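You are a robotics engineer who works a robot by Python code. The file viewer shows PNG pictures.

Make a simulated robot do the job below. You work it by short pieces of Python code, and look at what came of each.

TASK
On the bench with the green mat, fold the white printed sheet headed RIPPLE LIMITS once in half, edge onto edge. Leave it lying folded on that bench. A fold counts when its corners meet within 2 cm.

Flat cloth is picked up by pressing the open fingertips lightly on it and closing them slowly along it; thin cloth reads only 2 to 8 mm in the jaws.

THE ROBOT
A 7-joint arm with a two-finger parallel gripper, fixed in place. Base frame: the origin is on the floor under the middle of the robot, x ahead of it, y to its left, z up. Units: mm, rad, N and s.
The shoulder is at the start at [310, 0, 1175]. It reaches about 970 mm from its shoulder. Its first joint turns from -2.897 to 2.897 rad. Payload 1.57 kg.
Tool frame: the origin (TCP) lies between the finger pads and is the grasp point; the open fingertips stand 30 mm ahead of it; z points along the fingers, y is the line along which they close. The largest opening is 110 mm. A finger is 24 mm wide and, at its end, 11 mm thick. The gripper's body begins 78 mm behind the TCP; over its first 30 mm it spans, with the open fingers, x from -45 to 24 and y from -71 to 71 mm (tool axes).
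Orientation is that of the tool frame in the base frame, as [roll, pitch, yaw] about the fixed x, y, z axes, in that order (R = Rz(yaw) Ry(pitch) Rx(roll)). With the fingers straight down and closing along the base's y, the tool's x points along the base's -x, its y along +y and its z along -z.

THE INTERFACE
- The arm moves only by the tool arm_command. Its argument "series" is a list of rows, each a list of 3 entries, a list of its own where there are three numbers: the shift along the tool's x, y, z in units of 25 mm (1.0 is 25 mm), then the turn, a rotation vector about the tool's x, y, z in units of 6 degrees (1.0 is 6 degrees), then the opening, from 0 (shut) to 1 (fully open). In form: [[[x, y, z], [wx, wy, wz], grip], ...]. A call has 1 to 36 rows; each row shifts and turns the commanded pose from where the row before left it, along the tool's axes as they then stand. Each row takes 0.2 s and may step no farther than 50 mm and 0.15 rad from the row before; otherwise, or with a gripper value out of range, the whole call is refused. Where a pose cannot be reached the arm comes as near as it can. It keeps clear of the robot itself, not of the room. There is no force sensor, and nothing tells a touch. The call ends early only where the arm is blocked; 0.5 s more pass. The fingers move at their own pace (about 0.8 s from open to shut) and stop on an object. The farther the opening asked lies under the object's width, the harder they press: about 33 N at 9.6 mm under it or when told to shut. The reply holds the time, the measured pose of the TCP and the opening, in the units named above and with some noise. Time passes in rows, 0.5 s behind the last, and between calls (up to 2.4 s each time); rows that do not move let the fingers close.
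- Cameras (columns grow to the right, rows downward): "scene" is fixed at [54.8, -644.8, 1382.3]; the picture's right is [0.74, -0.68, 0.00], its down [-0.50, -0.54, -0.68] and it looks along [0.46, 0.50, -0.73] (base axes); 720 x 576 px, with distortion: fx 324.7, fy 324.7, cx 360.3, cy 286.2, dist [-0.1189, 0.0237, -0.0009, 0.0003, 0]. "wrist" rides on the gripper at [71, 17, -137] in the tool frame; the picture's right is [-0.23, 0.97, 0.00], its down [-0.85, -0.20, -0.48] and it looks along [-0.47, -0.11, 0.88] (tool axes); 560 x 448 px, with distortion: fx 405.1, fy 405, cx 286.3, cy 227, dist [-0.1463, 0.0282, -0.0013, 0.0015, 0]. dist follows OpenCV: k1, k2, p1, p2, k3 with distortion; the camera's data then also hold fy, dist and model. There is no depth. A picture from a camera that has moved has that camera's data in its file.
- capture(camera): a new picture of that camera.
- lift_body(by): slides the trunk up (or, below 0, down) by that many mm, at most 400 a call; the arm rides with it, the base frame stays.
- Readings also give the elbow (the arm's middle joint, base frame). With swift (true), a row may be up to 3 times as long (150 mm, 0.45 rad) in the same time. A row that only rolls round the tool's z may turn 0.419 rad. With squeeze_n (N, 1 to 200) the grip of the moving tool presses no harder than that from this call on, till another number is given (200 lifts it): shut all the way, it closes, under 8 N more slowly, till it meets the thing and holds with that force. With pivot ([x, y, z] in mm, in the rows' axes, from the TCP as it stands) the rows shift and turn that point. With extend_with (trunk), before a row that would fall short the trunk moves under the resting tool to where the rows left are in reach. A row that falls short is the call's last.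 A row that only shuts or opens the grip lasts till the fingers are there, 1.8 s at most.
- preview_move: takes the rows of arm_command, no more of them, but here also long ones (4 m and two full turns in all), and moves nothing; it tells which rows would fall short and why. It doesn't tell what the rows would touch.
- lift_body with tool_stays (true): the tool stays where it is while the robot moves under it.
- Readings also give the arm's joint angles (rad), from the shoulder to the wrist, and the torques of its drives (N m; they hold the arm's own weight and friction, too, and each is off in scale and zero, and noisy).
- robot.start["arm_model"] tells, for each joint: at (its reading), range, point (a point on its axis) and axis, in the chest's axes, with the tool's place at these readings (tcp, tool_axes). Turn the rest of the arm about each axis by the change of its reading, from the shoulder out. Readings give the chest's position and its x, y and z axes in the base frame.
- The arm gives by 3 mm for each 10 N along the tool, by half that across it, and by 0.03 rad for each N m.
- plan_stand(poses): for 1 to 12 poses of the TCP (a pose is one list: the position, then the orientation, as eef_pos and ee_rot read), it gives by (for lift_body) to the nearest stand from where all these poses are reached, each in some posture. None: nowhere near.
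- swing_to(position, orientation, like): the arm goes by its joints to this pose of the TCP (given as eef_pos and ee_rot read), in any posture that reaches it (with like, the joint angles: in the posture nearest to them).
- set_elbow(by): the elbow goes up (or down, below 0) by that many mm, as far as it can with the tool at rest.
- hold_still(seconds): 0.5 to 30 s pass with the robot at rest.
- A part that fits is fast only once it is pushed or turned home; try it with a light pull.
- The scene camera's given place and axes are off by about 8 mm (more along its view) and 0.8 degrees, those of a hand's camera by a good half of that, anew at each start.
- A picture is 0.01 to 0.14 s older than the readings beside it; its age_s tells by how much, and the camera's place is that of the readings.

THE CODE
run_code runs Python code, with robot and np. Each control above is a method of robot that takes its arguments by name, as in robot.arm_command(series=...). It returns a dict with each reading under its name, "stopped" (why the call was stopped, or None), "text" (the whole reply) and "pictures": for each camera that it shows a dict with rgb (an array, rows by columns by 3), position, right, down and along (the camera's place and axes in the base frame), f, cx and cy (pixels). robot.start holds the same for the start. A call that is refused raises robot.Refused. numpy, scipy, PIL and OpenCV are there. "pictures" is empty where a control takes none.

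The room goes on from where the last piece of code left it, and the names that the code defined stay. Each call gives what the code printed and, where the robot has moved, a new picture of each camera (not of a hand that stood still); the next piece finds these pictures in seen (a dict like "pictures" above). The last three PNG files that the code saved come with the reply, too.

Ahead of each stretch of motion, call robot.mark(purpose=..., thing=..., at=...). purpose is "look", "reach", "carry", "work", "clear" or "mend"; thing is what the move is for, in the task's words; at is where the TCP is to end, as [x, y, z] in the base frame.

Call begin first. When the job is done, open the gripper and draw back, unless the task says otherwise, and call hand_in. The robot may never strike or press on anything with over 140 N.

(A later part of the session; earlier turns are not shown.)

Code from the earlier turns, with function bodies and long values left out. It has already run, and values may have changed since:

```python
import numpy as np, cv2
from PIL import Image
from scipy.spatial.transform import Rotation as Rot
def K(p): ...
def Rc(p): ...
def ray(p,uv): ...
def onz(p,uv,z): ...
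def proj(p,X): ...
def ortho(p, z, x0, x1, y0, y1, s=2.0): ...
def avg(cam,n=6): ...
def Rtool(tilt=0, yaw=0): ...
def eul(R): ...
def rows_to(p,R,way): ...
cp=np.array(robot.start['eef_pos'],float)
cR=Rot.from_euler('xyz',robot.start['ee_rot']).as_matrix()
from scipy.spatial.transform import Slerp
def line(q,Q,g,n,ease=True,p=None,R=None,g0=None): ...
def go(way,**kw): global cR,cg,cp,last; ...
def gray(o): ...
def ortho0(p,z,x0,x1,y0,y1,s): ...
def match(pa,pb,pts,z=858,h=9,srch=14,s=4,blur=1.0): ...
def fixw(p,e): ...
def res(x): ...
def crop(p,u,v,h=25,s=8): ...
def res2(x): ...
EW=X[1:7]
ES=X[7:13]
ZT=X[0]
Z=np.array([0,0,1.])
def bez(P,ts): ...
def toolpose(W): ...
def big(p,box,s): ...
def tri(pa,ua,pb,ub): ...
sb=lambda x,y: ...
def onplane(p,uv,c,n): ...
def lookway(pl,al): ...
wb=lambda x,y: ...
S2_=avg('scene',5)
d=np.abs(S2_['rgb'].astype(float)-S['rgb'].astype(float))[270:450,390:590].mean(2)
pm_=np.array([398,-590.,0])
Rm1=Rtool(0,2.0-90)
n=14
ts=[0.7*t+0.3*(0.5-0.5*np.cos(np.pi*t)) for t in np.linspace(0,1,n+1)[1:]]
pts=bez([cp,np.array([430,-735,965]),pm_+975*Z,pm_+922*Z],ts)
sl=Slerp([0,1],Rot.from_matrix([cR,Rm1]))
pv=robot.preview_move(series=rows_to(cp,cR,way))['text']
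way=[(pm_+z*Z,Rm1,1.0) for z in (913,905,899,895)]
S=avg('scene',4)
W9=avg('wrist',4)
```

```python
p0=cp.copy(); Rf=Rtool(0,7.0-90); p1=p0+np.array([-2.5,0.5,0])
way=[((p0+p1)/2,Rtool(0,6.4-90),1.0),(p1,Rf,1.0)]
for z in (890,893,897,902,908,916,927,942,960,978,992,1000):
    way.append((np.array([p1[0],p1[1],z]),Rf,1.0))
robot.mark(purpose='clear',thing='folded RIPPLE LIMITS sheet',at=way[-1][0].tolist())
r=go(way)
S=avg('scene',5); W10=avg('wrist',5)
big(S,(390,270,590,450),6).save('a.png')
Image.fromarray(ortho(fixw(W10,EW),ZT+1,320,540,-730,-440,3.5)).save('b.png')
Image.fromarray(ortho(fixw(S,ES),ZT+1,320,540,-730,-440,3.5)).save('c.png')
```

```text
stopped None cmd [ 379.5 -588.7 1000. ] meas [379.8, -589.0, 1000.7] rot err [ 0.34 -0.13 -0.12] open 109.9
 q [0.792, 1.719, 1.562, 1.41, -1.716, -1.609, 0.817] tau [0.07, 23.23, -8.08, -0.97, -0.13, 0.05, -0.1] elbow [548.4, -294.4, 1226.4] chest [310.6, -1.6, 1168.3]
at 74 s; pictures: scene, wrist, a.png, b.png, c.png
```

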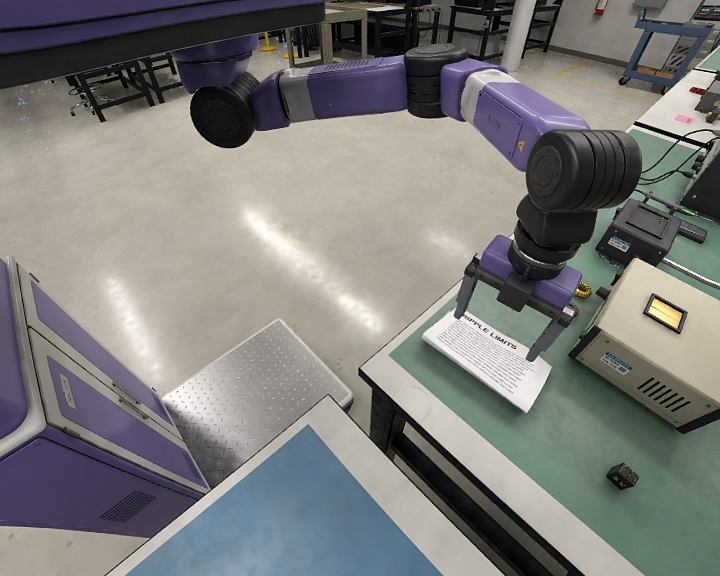

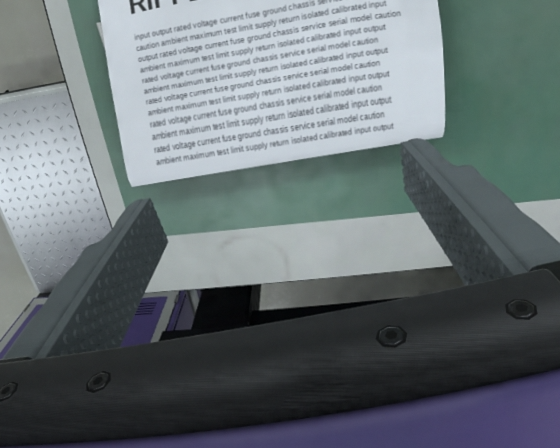

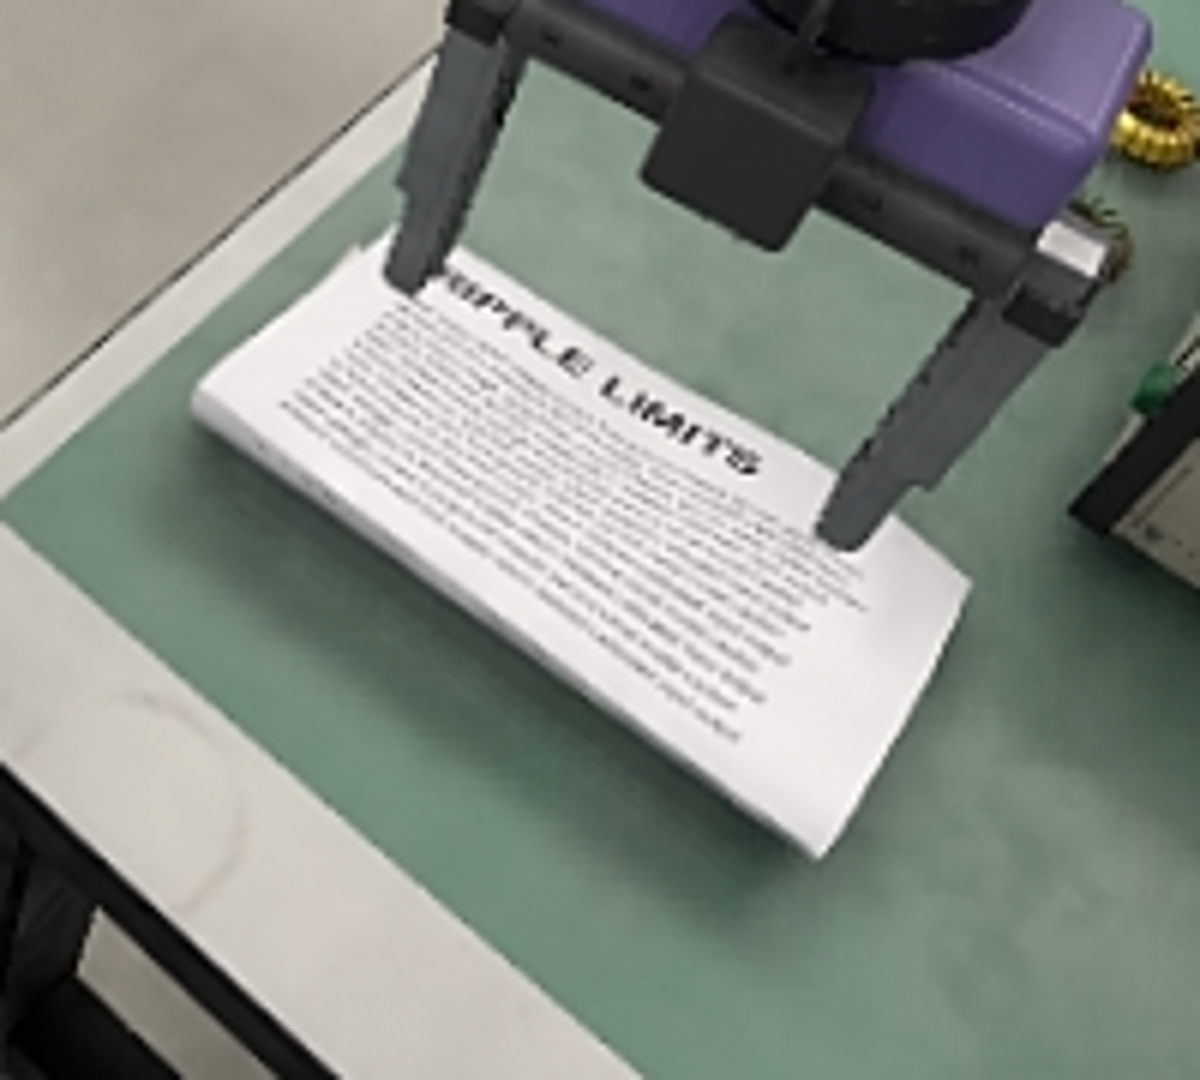

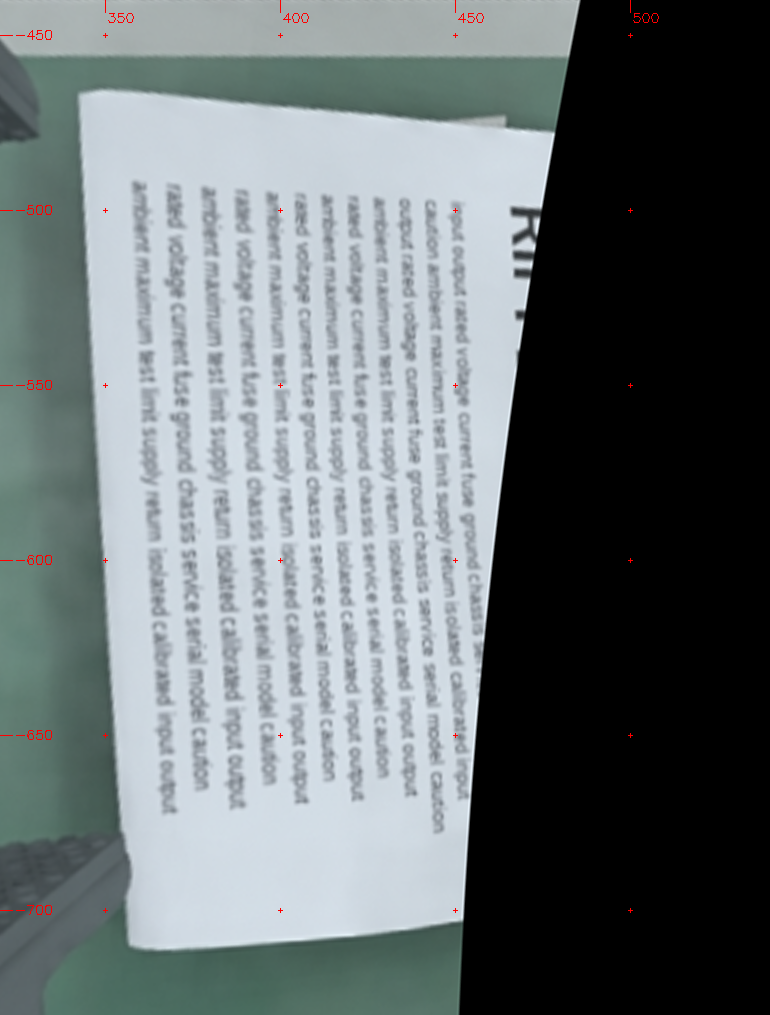

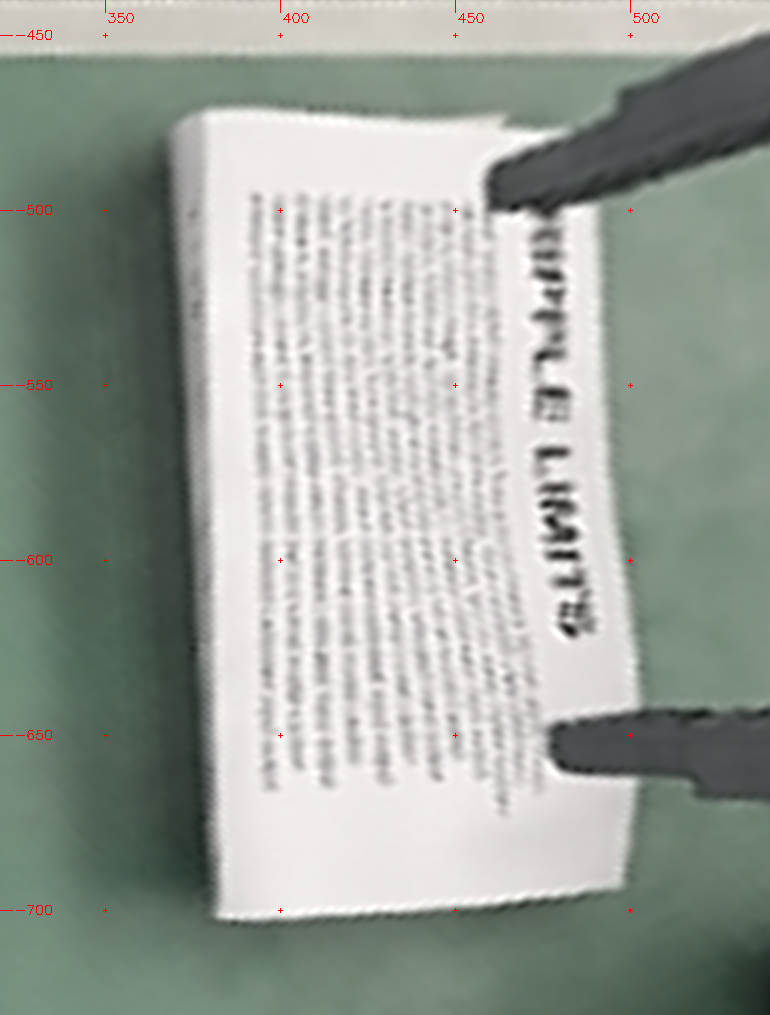

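```python
from scipy.optimize import minimize
import time
NI,NJ=9,7; DX,DY=279.4/8,215.9/6
idx=lambda i,j:i*NJ+j
tris=[]
for i in range(NI-1):
    for j in range(NJ-1):
        tris+=[(idx(i,j),idx(i,j+1),idx(i+1,j+1)),(idx(i,j),idx(i+1,j+1),idx(i+1,j))]
X0=np.array([[i*DX,-j*DY,0] for i in range(NI) for j in range(NJ)])
em={}
for t in tris:
    for a in range(3):
        e=(t[a],t[(a+1)%3]); em.setdefault(tuple(sorted(e)),[]).append((e,t[(a+2)%3]))
E=np.array(list(em)); L0=np.linalg.norm(X0[E[:,0]]-X0[E[:,1]],axis=1)
H=np.array([(v[0][0][0],v[0][0][1],v[0][1],v[1][1]) for v in em.values() if len(v)==2])
HW=np.linalg.norm(X0[H[:,0]]-X0[H[:,1]],axis=1)**2/(DX*DY)
def dihed(P):
    x0,x1,x2,x3=(P[H[:,k]] for k in range(4)); e=x1-x0; le=np.linalg.norm(e,axis=1)
    n1=np.cross(e,x2-x0); n2=np.cross(x3-x0,e); a1=(n1**2).sum(1); a2=(n2**2).sum(1)
    th=np.arctan2((np.cross(n1,n2)*e).sum(1)/le,(n1*n2).sum(1))
    g2=-n1*(le/a1)[:,None]; g3=-n2*(le/a2)[:,None]
    t2=((x2-x0)*e).sum(1)/le**2; t3=((x3-x0)*e).sum(1)/le**2
    g1=-(g2*t2[:,None]+g3*t3[:,None]); g0=-(g2*(1-t2)[:,None]+g3*(1-t3)[:,None])
    return th,(g0,g1,g2,g3)
def energy(x,K_,law,ks,th0=0,extra=None):
    P=x.reshape(-1,3); G=np.zeros_like(P)
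    d=P[E[:,0]]-P[E[:,1]]; l=np.linalg.norm(d,axis=1); e=0.5*ks*((l-L0)**2).sum(); f=(ks*(l-L0)/l)[:,None]*d
    np.add.at(G,E[:,0],f); np.add.at(G,E[:,1],-f)
    th,gs=dihed(P); th=th-th0
    if law=='lin': eb=0.5*th**2; M=th
    elif law=='sin': eb=1-np.cos(th); M=np.sin(th)
    elif law=='half': eb=4*(1-np.cos(th/2)); M=2*np.sin(th/2)
    e+=K_*(HW*eb).sum()
    for k in range(4): np.add.at(G,H[:,k],(K_*HW*M)[:,None]*gs[k])
    e+=P[:,2].sum(); G[:,2]+=1
    pen=np.minimum(P[:,2],0); e+=0.5*20*(pen**2).sum(); G[:,2]+=20*pen
    if extra: 
        e2,G2=extra(P); e+=e2; G+=G2
    return e,G.ravel()
def chain(ang):
    a=np.radians(np.cumsum([0]+list(ang))); p=np.vstack([[0,0],np.cumsum(np.c_[-np.cos(a),np.sin(a)]*DX,0)])
    return np.array([[p[i,0],-j*DY,max(p[i,1],0)] for i in range(NI) for j in range(NJ)])
def report(P):
    g=lambda j:(P[idx(8,j)]-P[idx(0,j)]).round(0).tolist()
    return f"near {g(0)} far {g(6)} | z near {P[0::NJ,2].round(0).tolist()} far {P[6::NJ,2].round(0).tolist()} edge {P[-7:,2].round(0).tolist()}"
P=chain([0,5,33,128,28,8,-3])+np.random.randn(63,3)*0.3
e,G=energy(P.ravel(),100,'lin',50); dx=np.random.randn(189)*1e-5
print(energy(P.ravel()+dx,100,'lin',50)[0]-e,G@dx)
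t0=time.time()
for law in ('lin','half','sin'):
  for K_ in (60,100,150,200):
    for ks in (100,):
      for nm,a in (('s1',[0,5,33,128,28,8,-3]),('s2',[0,10,80,100,5,3,2])):
        f=minimize(energy,chain(a).ravel(),args=(K_,law,ks),jac=True,method='L-BFGS-B',options=dict(maxiter=3000,maxfun=4000,ftol=1e-12,gtol=1e-4))
        print(law,K_,nm,round(f.fun),report(f.x.reshape(-1,3)))
print(time.time()-t0)
```

```text
0.0041988609350482875 0.004197872375349478
lin 60 s1 1417 near [-0.0, -42.0, -0.0] far [-69.0, -41.0, 0.0] | z near [-0.0, -0.0, -0.0, -0.0, 20.0, 28.0, 12.0, -0.0, -0.0] far [-0.0, -0.0, -0.0, -0.0, 1.0, 25.0, 33.0, 16.0, -0.0] edge [-0.0, -0.0, -0.0, -0.0, -0.0, -0.0, -0.0]
lin 60 s2 1428 near [71.0, -38.0, -0.0] far [5.0, -40.0, -0.0] | z near [-0.0, -0.0, -0.0, 20.0, 26.0, 11.0, -0.0, -0.0, -0.0] far [-0.0, -0.0, -0.0, 1.0, 27.0, 32.0, 14.0, 1.0, -0.0] edge [-0.0, -0.0, -0.0, -0.0, -0.0, -0.0, -0.0]
lin 100 s1 1955 near [2.0, -49.0, -0.0] far [-78.0, -50.0, 0.0] | z near [-0.0, -0.0, -0.0, 2.0, 29.0, 44.0, 30.0, 12.0, -0.0] far [-0.0, -0.0, -0.0, -0.0, -0.0, 20.0, 38.0, 22.0, 0.0] edge [-0.0, -0.0, -0.0, -0.0, -0.0, -0.0, 0.0]
lin 100 s2 1995 near [76.0, -47.0, -0.0] far [-2.0, -50.0, 0.0] | z near [-0.0, -0.0, 2.0, 30.0, 39.0, 22.0, 6.0, -0.0, -0.0] far [-0.0, -0.0, -0.0, -0.0, 22.0, 38.0, 24.0, 8.0, -0.0] edge [-0.0, -0.0, -0.0, -0.0, -0.0, -0.0, -0.0]
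lin 150 s1 2542 near [5.0, -55.0, -0.0] far [-79.0, -57.0, 8.0] | z near [-0.0, -0.0, -0.0, 6.0, 37.0, 51.0, 38.0, 19.0, -0.0] far [-0.0, -0.0, -0.0, -0.0, -0.0, 19.0, 41.0, 29.0, 8.0] edge [-0.0, -0.0, 1.0, 2.0, 4.0, 6.0, 8.0]
lin 150 s2 2542 near [8.0, -55.0, -0.0] far [-76.0, -61.0, 8.0] | z near [-0.0, -0.0, -0.0, 6.0, 37.0, 51.0, 38.0, 19.0, -0.0] far [-0.0, -0.0, -0.0, -0.0, -0.0, 19.0, 41.0, 29.0, 8.0] edge [-0.0, -0.0, 1.0, 2.0, 4.0, 6.0, 8.0]
lin 200 s1 -2 near [-269.0, -75.0, -0.0] far [-269.0, -75.0, -0.0] | z near [-0.0, -0.0, -0.0, -0.0, -0.0, -0.0, -0.0, -0.0, -0.0] far [-0.0, -0.0, -0.0, -0.0, -0.0, -0.0, -0.0, -0.0, -0.0] edge [-0.0, -0.0, -0.0, -0.0, -0.0, -0.0, -0.0]
lin 200 s2 -2 near [-263.0, -93.0, -0.0] far [-263.0, -93.0, -0.0] | z near [-0.0, -0.0, -0.0, -0.0, -0.0, -0.0, -0.0, -0.0, -0.0] far [-0.0, -0.0, -0.0, -0.0, -0.0, -0.0, -0.0, -0.0, -0.0] edge [-0.0, -0.0, -0.0, -0.0, -0.0, -0.0, -0.0]
half 60 s1 1349 near [3.0, -10.0, -0.0] far [-13.0, -10.0, -0.0] | z near [-0.0, -0.0, -0.0, -0.0, 19.0, 14.0, 2.0, -0.0, -0.0] far [-0.0, -0.0, -0.0, -0.0, -0.0, 24.0, 14.0, 1.0, -0.0] edge [-0.0, -0.0, -0.0, -0.0, -0.0, -0.0, -0.0]
half 60 s2 1349 near [73.0, -11.0, -0.0] far [57.0, -11.0, -0.0] | z near [-0.0, -0.0, -0.0, 19.0, 14.0, 3.0, -0.0, -0.0, -0.0] far [-0.0, -0.0, -0.0, -0.0, 23.0, 14.0, 1.0, -0.0, -0.0] edge [-0.0, -0.0, -0.0, -0.0, -0.0, -0.0, -0.0]
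half 100 s1 1919 near [-1.0, -45.0, -0.0] far [-76.0, -46.0, 0.0] | z near [-0.0, -0.0, -0.0, 1.0, 26.0, 41.0, 28.0, 11.0, -0.0] far [-0.0, -0.0, -0.0, -0.0, -0.0, 21.0, 36.0, 21.0, -0.0] edge [-0.0, -0.0, -0.0, -0.0, -0.0, -0.0, -0.0]
half 100 s2 1956 near [74.0, -43.0, -0.0] far [2.0, -46.0, -0.0] | z near [-0.0, -0.0, 1.0, 27.0, 36.0, 20.0, 5.0, -0.0, -0.0] far [-0.0, -0.0, -0.0, -0.0, 24.0, 36.0, 22.0, 7.0, -0.0] edge [-0.0, -0.0, -0.0, -0.0, -0.0, -0.0, -0.0]
half 150 s1 2508 near [2.0, -51.0, -0.0] far [-78.0, -53.0, 5.0] | z near [-0.0, -0.0, -0.0, 4.0, 34.0, 50.0, 37.0, 18.0, -0.0] far [-0.0, -0.0, -0.0, -0.0, -0.0, 20.0, 39.0, 26.0, 5.0] edge [-0.0, -0.0, -0.0, 1.0, 2.0, 4.0, 5.0]
half 150 s2 2508 near [6.0, -51.0, -0.0] far [-74.0, -58.0, 5.0] | z near [-0.0, -0.0, -0.0, 4.0, 34.0, 50.0, 37.0, 18.0, -0.0] far [-0.0, -0.0, -0.0, -0.0, -0.0, 20.0, 39.0, 26.0, 5.0] edge [-0.0, -0.0, -0.0, 1.0, 2.0, 4.0, 5.0]
half 200 s1 -2 near [-270.0, -71.0, -0.0] far [-270.0, -71.0, 0.0] | z near [-0.0, -0.0, -0.0, -0.0, -0.0, -0.0, -0.0, -0.0, -0.0] far [-0.0, -0.0, -0.0, -0.0, -0.0, -0.0, -0.0, -0.0, -0.0] edge [-0.0, -0.0, -0.0, -0.0, -0.0, -0.0, -0.0]
half 200 s2 -2 near [-265.0, -89.0, 0.0] far [-265.0, -89.0, -0.0] | z near [-0.0, -0.0, -0.0, -0.0, -0.0, -0.0, -0.0, -0.0, -0.0] far [-0.0, -0.0, -0.0, -0.0, -0.0, -0.0, -0.0, -0.0, -0.0] edge [-0.0, -0.0, -0.0, -0.0, -0.0, -0.0, -0.0]
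sin 60 s1 740 near [-0.0, 0.0, 0.0] far [0.0, 0.0, 0.0] | z near [-0.0, -0.0, -0.0, -0.0, -0.0, -0.0, -0.0, -0.0, -0.0] far [-0.0, -0.0, -0.0, -0.0, -0.0, -0.0, -0.0, -0.0, -0.0] edge [-0.0, -0.0, -0.0, -0.0, -0.0, -0.0, -0.0]
sin 60 s2 740 near [70.0, -2.0, 0.0] far [70.0, -2.0, -0.0] | z near [-0.0, -0.0, -0.0, -0.0, -0.0, -0.0, -0.0, -0.0, -0.0] far [-0.0, -0.0, -0.0, -0.0, -0.0, -0.0, -0.0, -0.0, -0.0] edge [-0.0, -0.0, -0.0, -0.0, -0.0, -0.0, -0.0]
sin 100 s1 1235 near [-0.0, 0.0, 0.0] far [0.0, 0.0, 0.0] | z near [-0.0, -0.0, -0.0, -0.0, -0.0, -0.0, -0.0, -0.0, -0.0] far [-0.0, -0.0, -0.0, -0.0, -0.0, -0.0, -0.0, -0.0, -0.0] edge [-0.0, -0.0, -0.0, -0.0, -0.0, -0.0, -0.0]
sin 100 s2 1235 near [70.0, -2.0, 0.0] far [70.0, -2.0, -0.0] | z near [-0.0, -0.0, -0.0, -0.0, -0.0, -0.0, -0.0, -0.0, -0.0] far [-0.0, -0.0, -0.0, -0.0, -0.0, -0.0, -0.0, -0.0, -0.0] edge [-0.0, -0.0, -0.0, -0.0, -0.0, -0.0, -0.0]
sin 150 s1 1853 near [0.0, -0.0, -0.0] far [0.0, 0.0, -0.0] | z near [-0.0, -0.0, -0.0, -0.0, -0.0, -0.0, -0.0, -0.0, -0.0] far [-0.0, -0.0, -0.0, -0.0, -0.0, -0.0, -0.0, -0.0, -0.0] edge [-0.0, -0.0, -0.0, -0.0, -0.0, -0.0, -0.0]
sin 150 s2 1853 near [70.0, -2.0, -0.0] far [70.0, -2.0, 0.0] | z near [-0.0, -0.0, -0.0, -0.0, -0.0, -0.0, -0.0, -0.0, -0.0] far [-0.0, -0.0, -0.0, -0.0, -0.0, -0.0, -0.0, -0.0, -0.0] edge [-0.0, -0.0, -0.0, -0.0, -0.0, -0.0, -0.0]
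sin 200 s1 2471 near [0.0, 0.0, -0.0] far [-0.0, 0.0, -0.0] | z near [-0.0, -0.0, -0.0, -0.0, -0.0, -0.0, -0.0, -0.0, -0.0] far [-0.0, -0.0, -0.0, -0.0, -0.0, -0.0, -0.0, -0.0, -0.0] edge [-0.0, -0.0, -0.0, -0.0, -0.0, -0.0, -0.0]
sin 200 s2 2471 near [0.0, 0.0, -0.0] far [0.0, 0.0, 0.0] | z near [-0.0, -0.0, -0.0, -0.0, -0.0, -0.0, -0.0, -0.0, -0.0] far [-0.0, -0.0, -0.0, -0.0, -0.0, -0.0, -0.0, -0.0, -0.0] edge [-0.0, -0.0, -0.0, -0.0, -0.0, -0.0, -0.0]
25.370293378829956
at 74 s; pictures: none, as the robot has not moved
```

```python
pm_=np.array([405,-590.,0]); Rm1=Rtool(0,2.0-90)
n=7
ts=[0.08,0.22,0.4,0.58,0.75,0.89,1.0]
pts=bez([cp,pm_+960*Z,pm_+910*Z],ts); sl=Slerp([0,1],Rot.from_matrix([cR,Rm1]))
way=[(p,sl(t).as_matrix(),1.0) for p,t in zip(pts,ts)]
way+=[(pm_+z*Z,Rm1,1.0) for z in (901,895,891)]
for t,z in ((.06,889),(.15,888),(.27,887.5),(.4,887.5),(.53,887.5),(.66,887.5),(.78,887.5),(.88,887.5),(.96,887.5),(1.0,887.5)):
    way.append((pm_+t*np.array([-33,0,0])+z*Z,Rtool(0,2.0+4.5*t-90),1.0))
robot.mark(purpose='mend',thing='top half of the RIPPLE LIMITS sheet',at=way[-1][0].tolist())
r=go(way)
def show():
    global S,Wl
    S=avg('scene',4); Wl=avg('wrist',4)
    big(S,(390,270,590,450),6).save('a.png')
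    Image.fromarray(np.hstack([ortho(fixw(Wl,EW),ZT+1,310,530,-730,-440,3.3),ortho(fixw(S,ES),ZT+1,310,530,-730,-440,3.3)])).save('b.png')
show()
```

```text
stopped None cmd [ 372.  -590.   887.5] meas [374.6, -590.1, 887.3] rot err [ 0.27 -0.08 -0.37] open 109.9
 q [0.805, 1.539, 1.658, 1.421, -1.553, -1.484, 0.806] tau [0.66, 22.69, -7.99, -0.04, 0.01, 0.06, -0.07] elbow [545.9, -301.3, 1162.9] chest [309.7, -0.7, 1177.8]
at 78 s; pictures: scene, wrist, a.png, b.png
```

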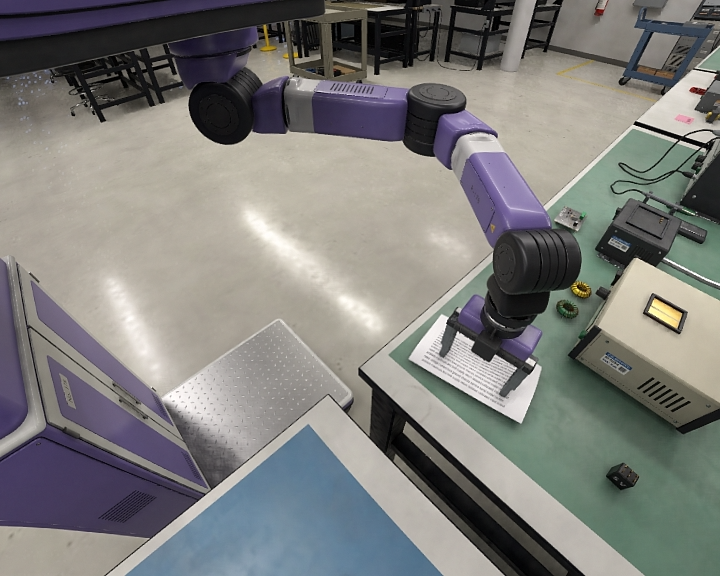

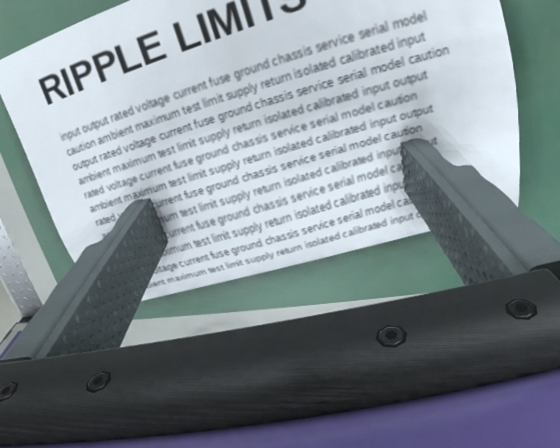

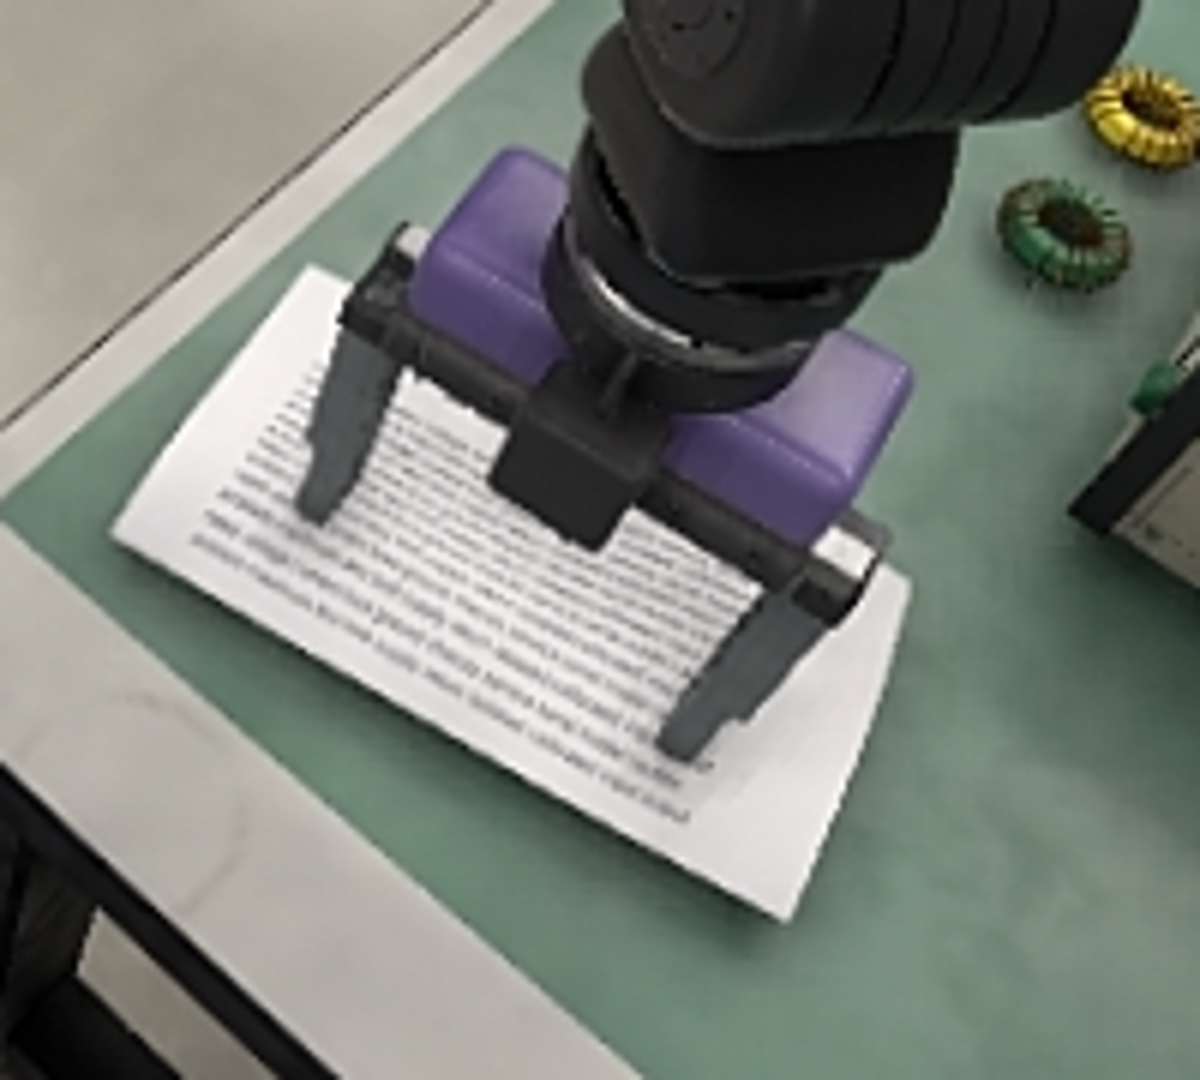

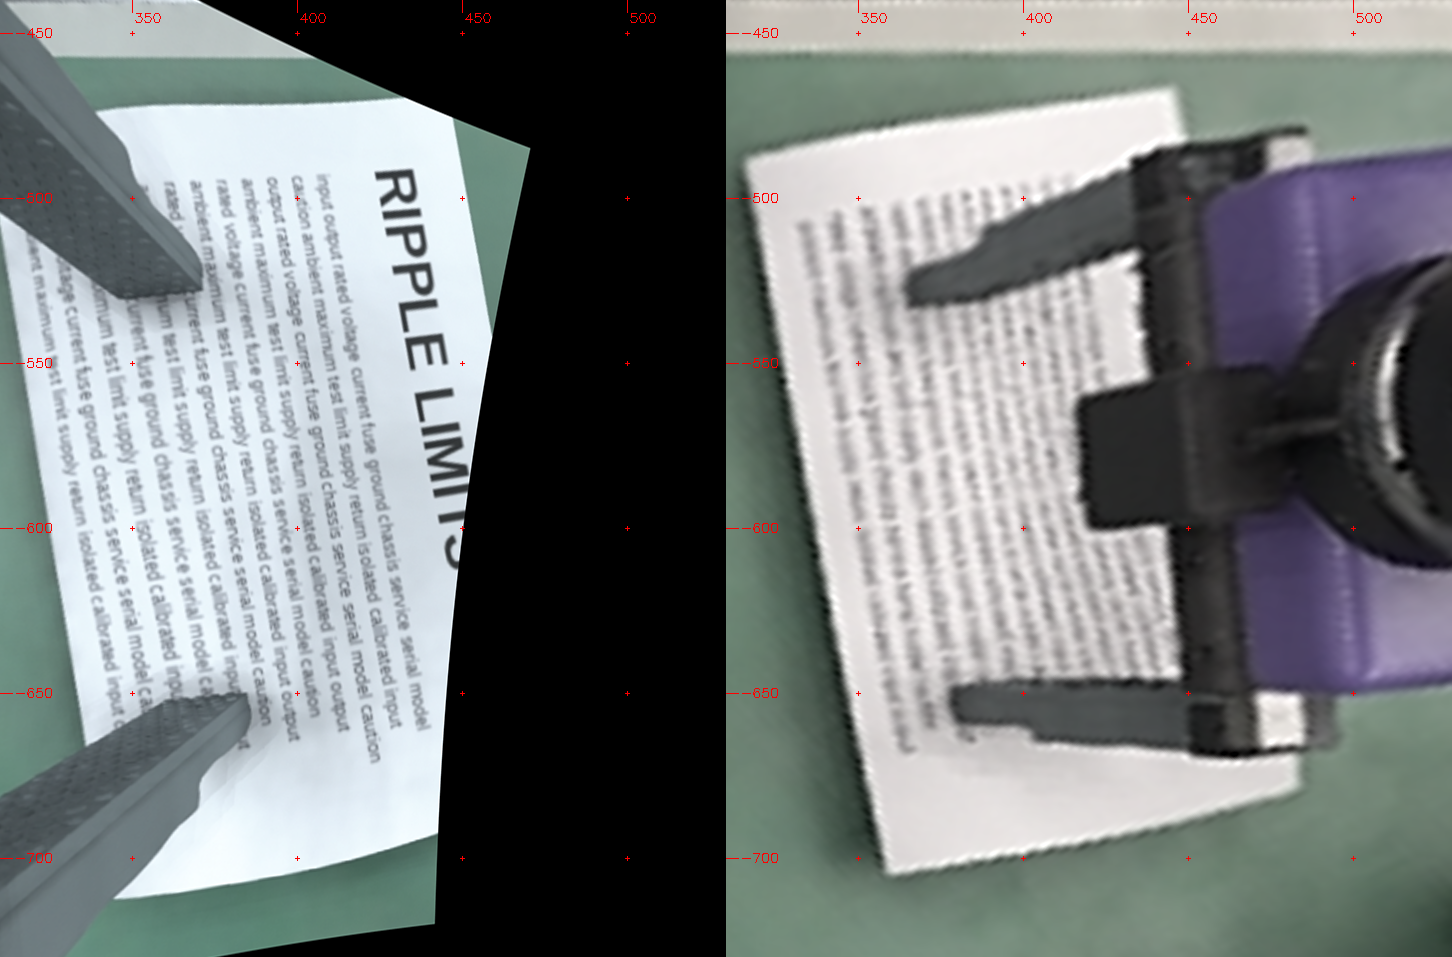

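```python
p1=cp.copy()
way=[(np.array([p1[0],p1[1],z]),cR,1.0) for z in (889.5,891.5,893.5,895.5,897.5,899.5,901.5,903.5,906,909,913,918,924,928)]
robot.mark(purpose='clear',thing='folded RIPPLE LIMITS sheet',at=way[-1][0].tolist())
r=go(way)
show()
```

```text
stopped None cmd [ 372. -590.  928.] meas [372.3, -590.7, 927.2] rot err [ 0.32 -0.02  0.2 ] open 109.9
 q [0.801, 1.583, 1.604, 1.429, -1.59, -1.545, 0.796] tau [0.88, 22.87, -8.07, -0.7, -0.13, 0.05, -0.03] elbow [548.5, -300.6, 1181.6] chest [309.7, -0.7, 1177.8]
at 81 s; pictures: scene, wrist, a.png, b.png
```

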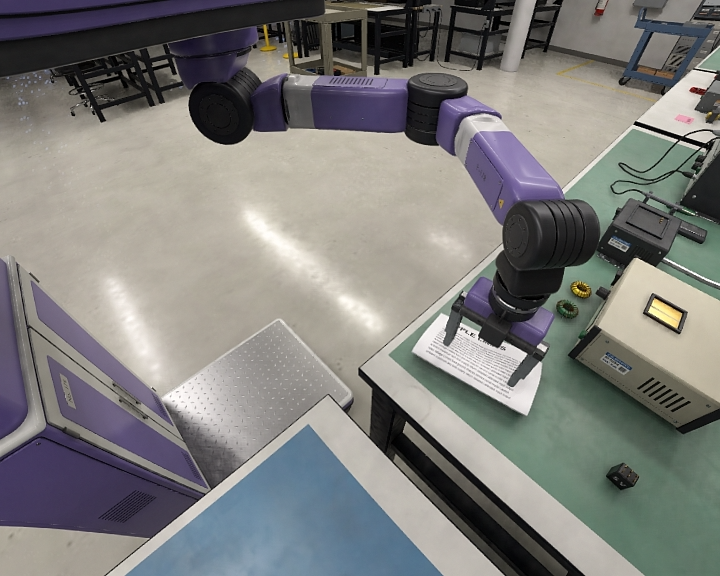

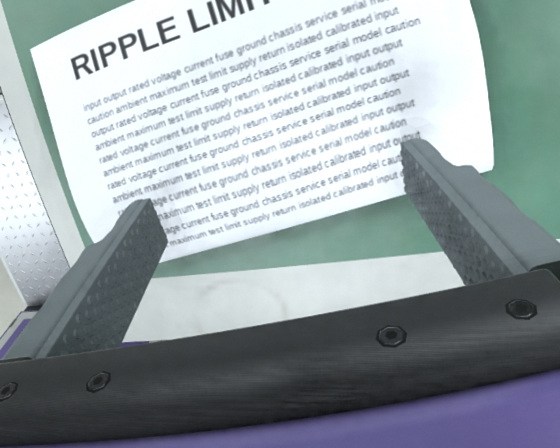

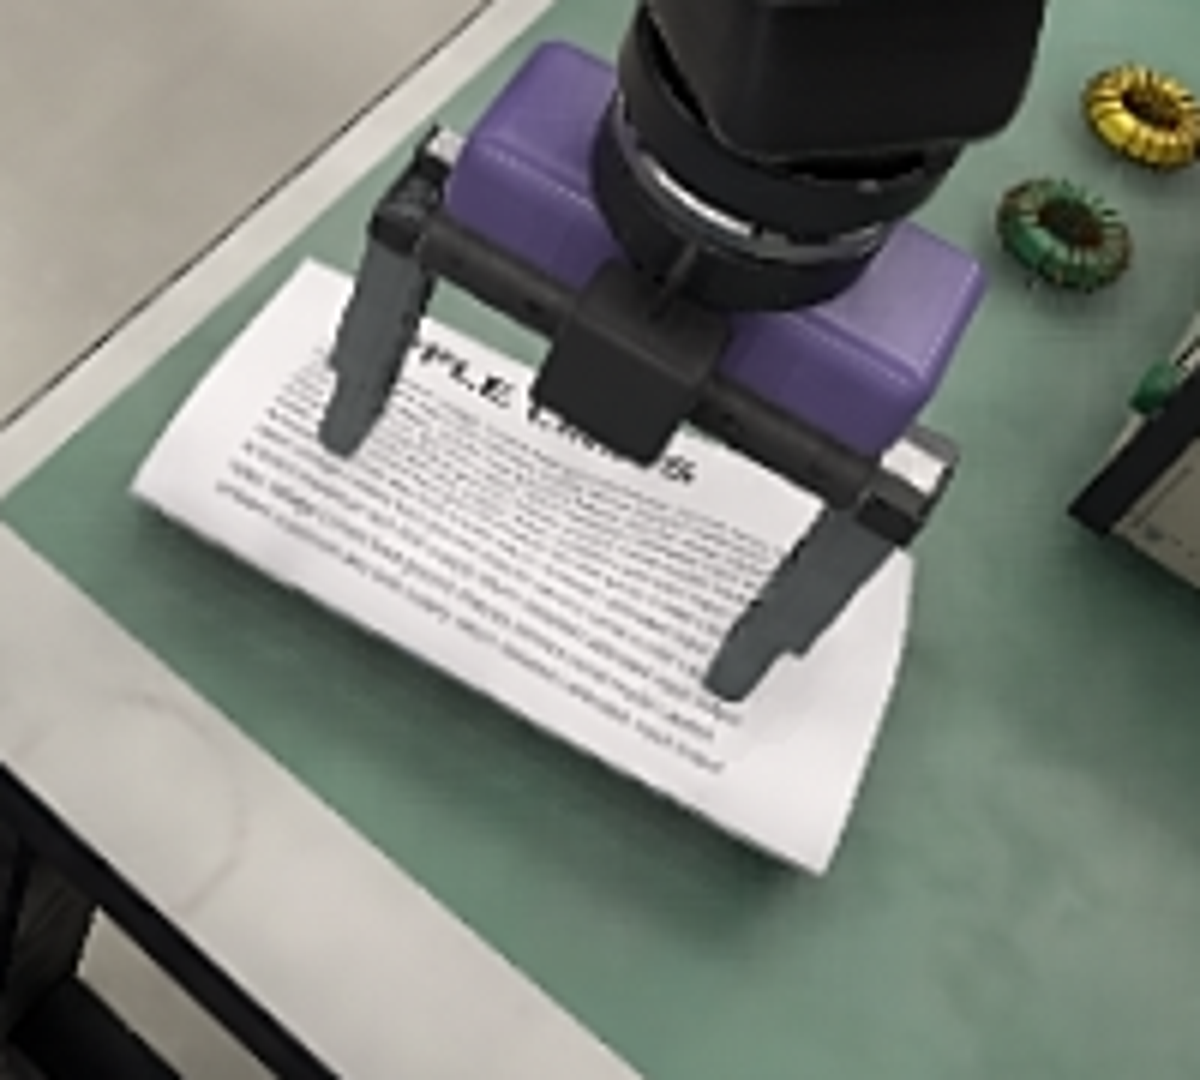

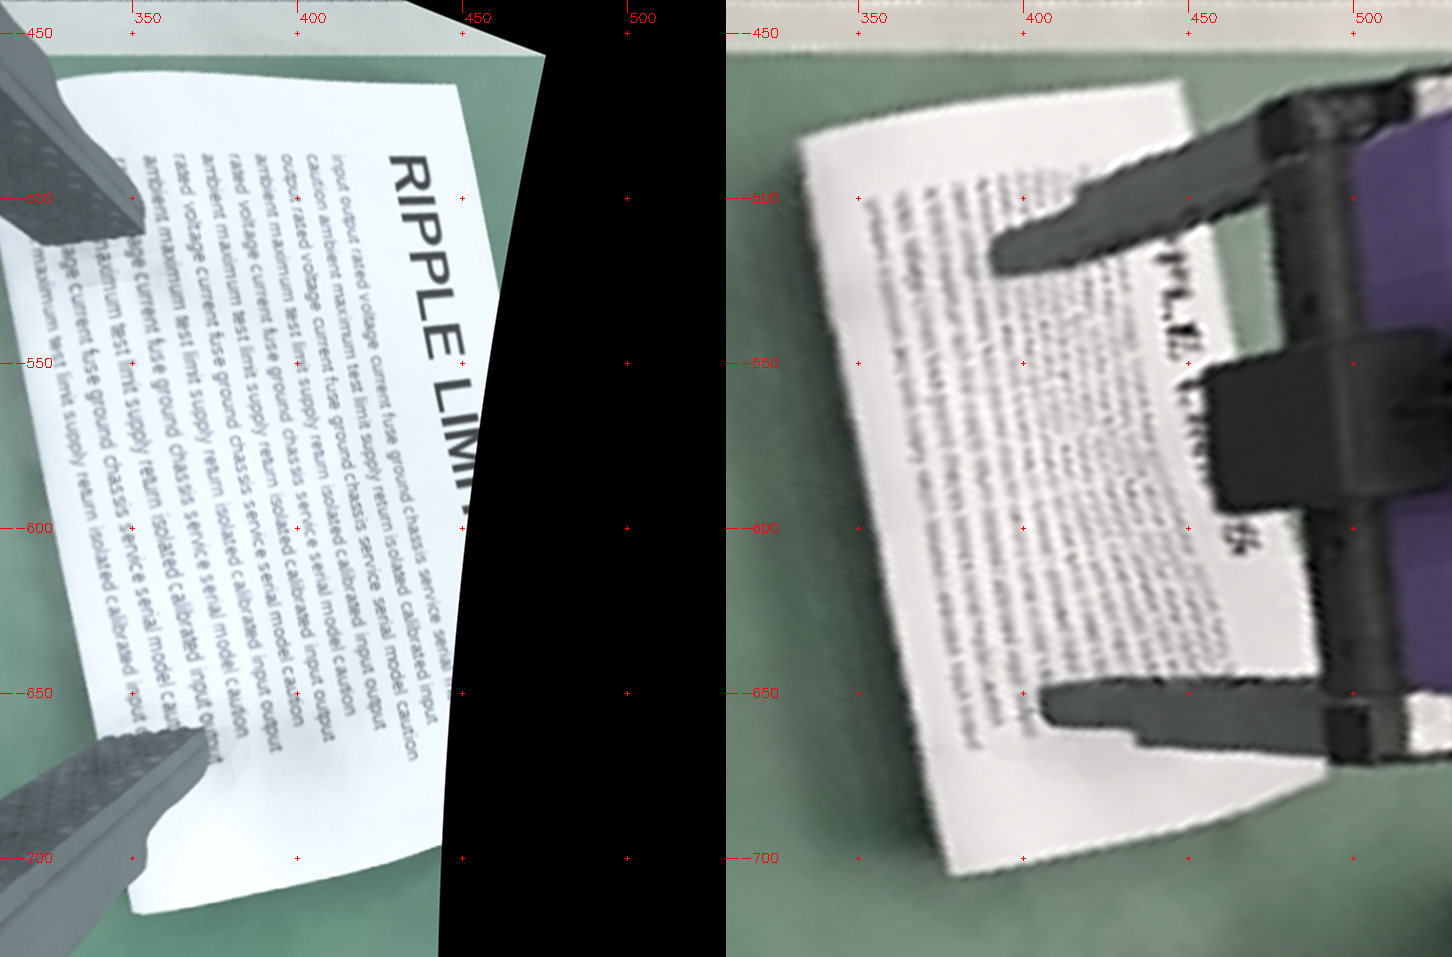

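```python
Rend=Rot.from_euler('x',-22,degrees=True).as_matrix()@Rtool(0,8)
pend=np.array([385,-385,975.])
n=15
ts=[0.6*t+0.4*(0.5-0.5*np.cos(np.pi*t)) for t in np.linspace(0,1,n+1)[1:]]
pts=bez([cp,cp+np.array([0,0,65]),np.array([380,-470,990]),pend],ts)
sl=Slerp([0,1],Rot.from_matrix([cR,Rend]))
way=[(p,sl(min(t,1)).as_matrix(),1.0) for p,t in zip(pts,ts)]
pv=robot.preview_move(series=rows_to(cp,cR,way))['text']; print(pv)
if pv.startswith('every row'):
    robot.mark(purpose='clear',thing='folded RIPPLE LIMITS sheet',at=pend.tolist())
    r=go(way)
    SA=avg('scene',5); WA=avg('wrist',5)
    big(SA,(390,270,590,450),6).save('a.png'); big(WA,(130,40,430,330),4).save('b.png')
    Image.fromarray(np.hstack([ortho(fixw(WA,EW),ZT+1,300,520,-730,-440,3.3),ortho(fixw(SA,ES),ZT+1,300,520,-730,-440,3.3)])).save('c.png')
```

```text
every row is in reach
stopped None cmd [ 385. -385.  975.] meas [384.7, -385.4, 974.2] rot err [ 0.05 -0.35 -0.05] open 109.9
 q [0.216, 1.578, 1.511, 2.494, -1.272, -1.447, -1.299] tau [0.19, 14.83, -6.49, -0.72, 0.41, 0.41, -0.03] elbow [675.7, -117.8, 1189.6] chest [310.4, -0.9, 1183.5]
at 85 s; pictures: scene, wrist, a.png, b.png, c.png
```

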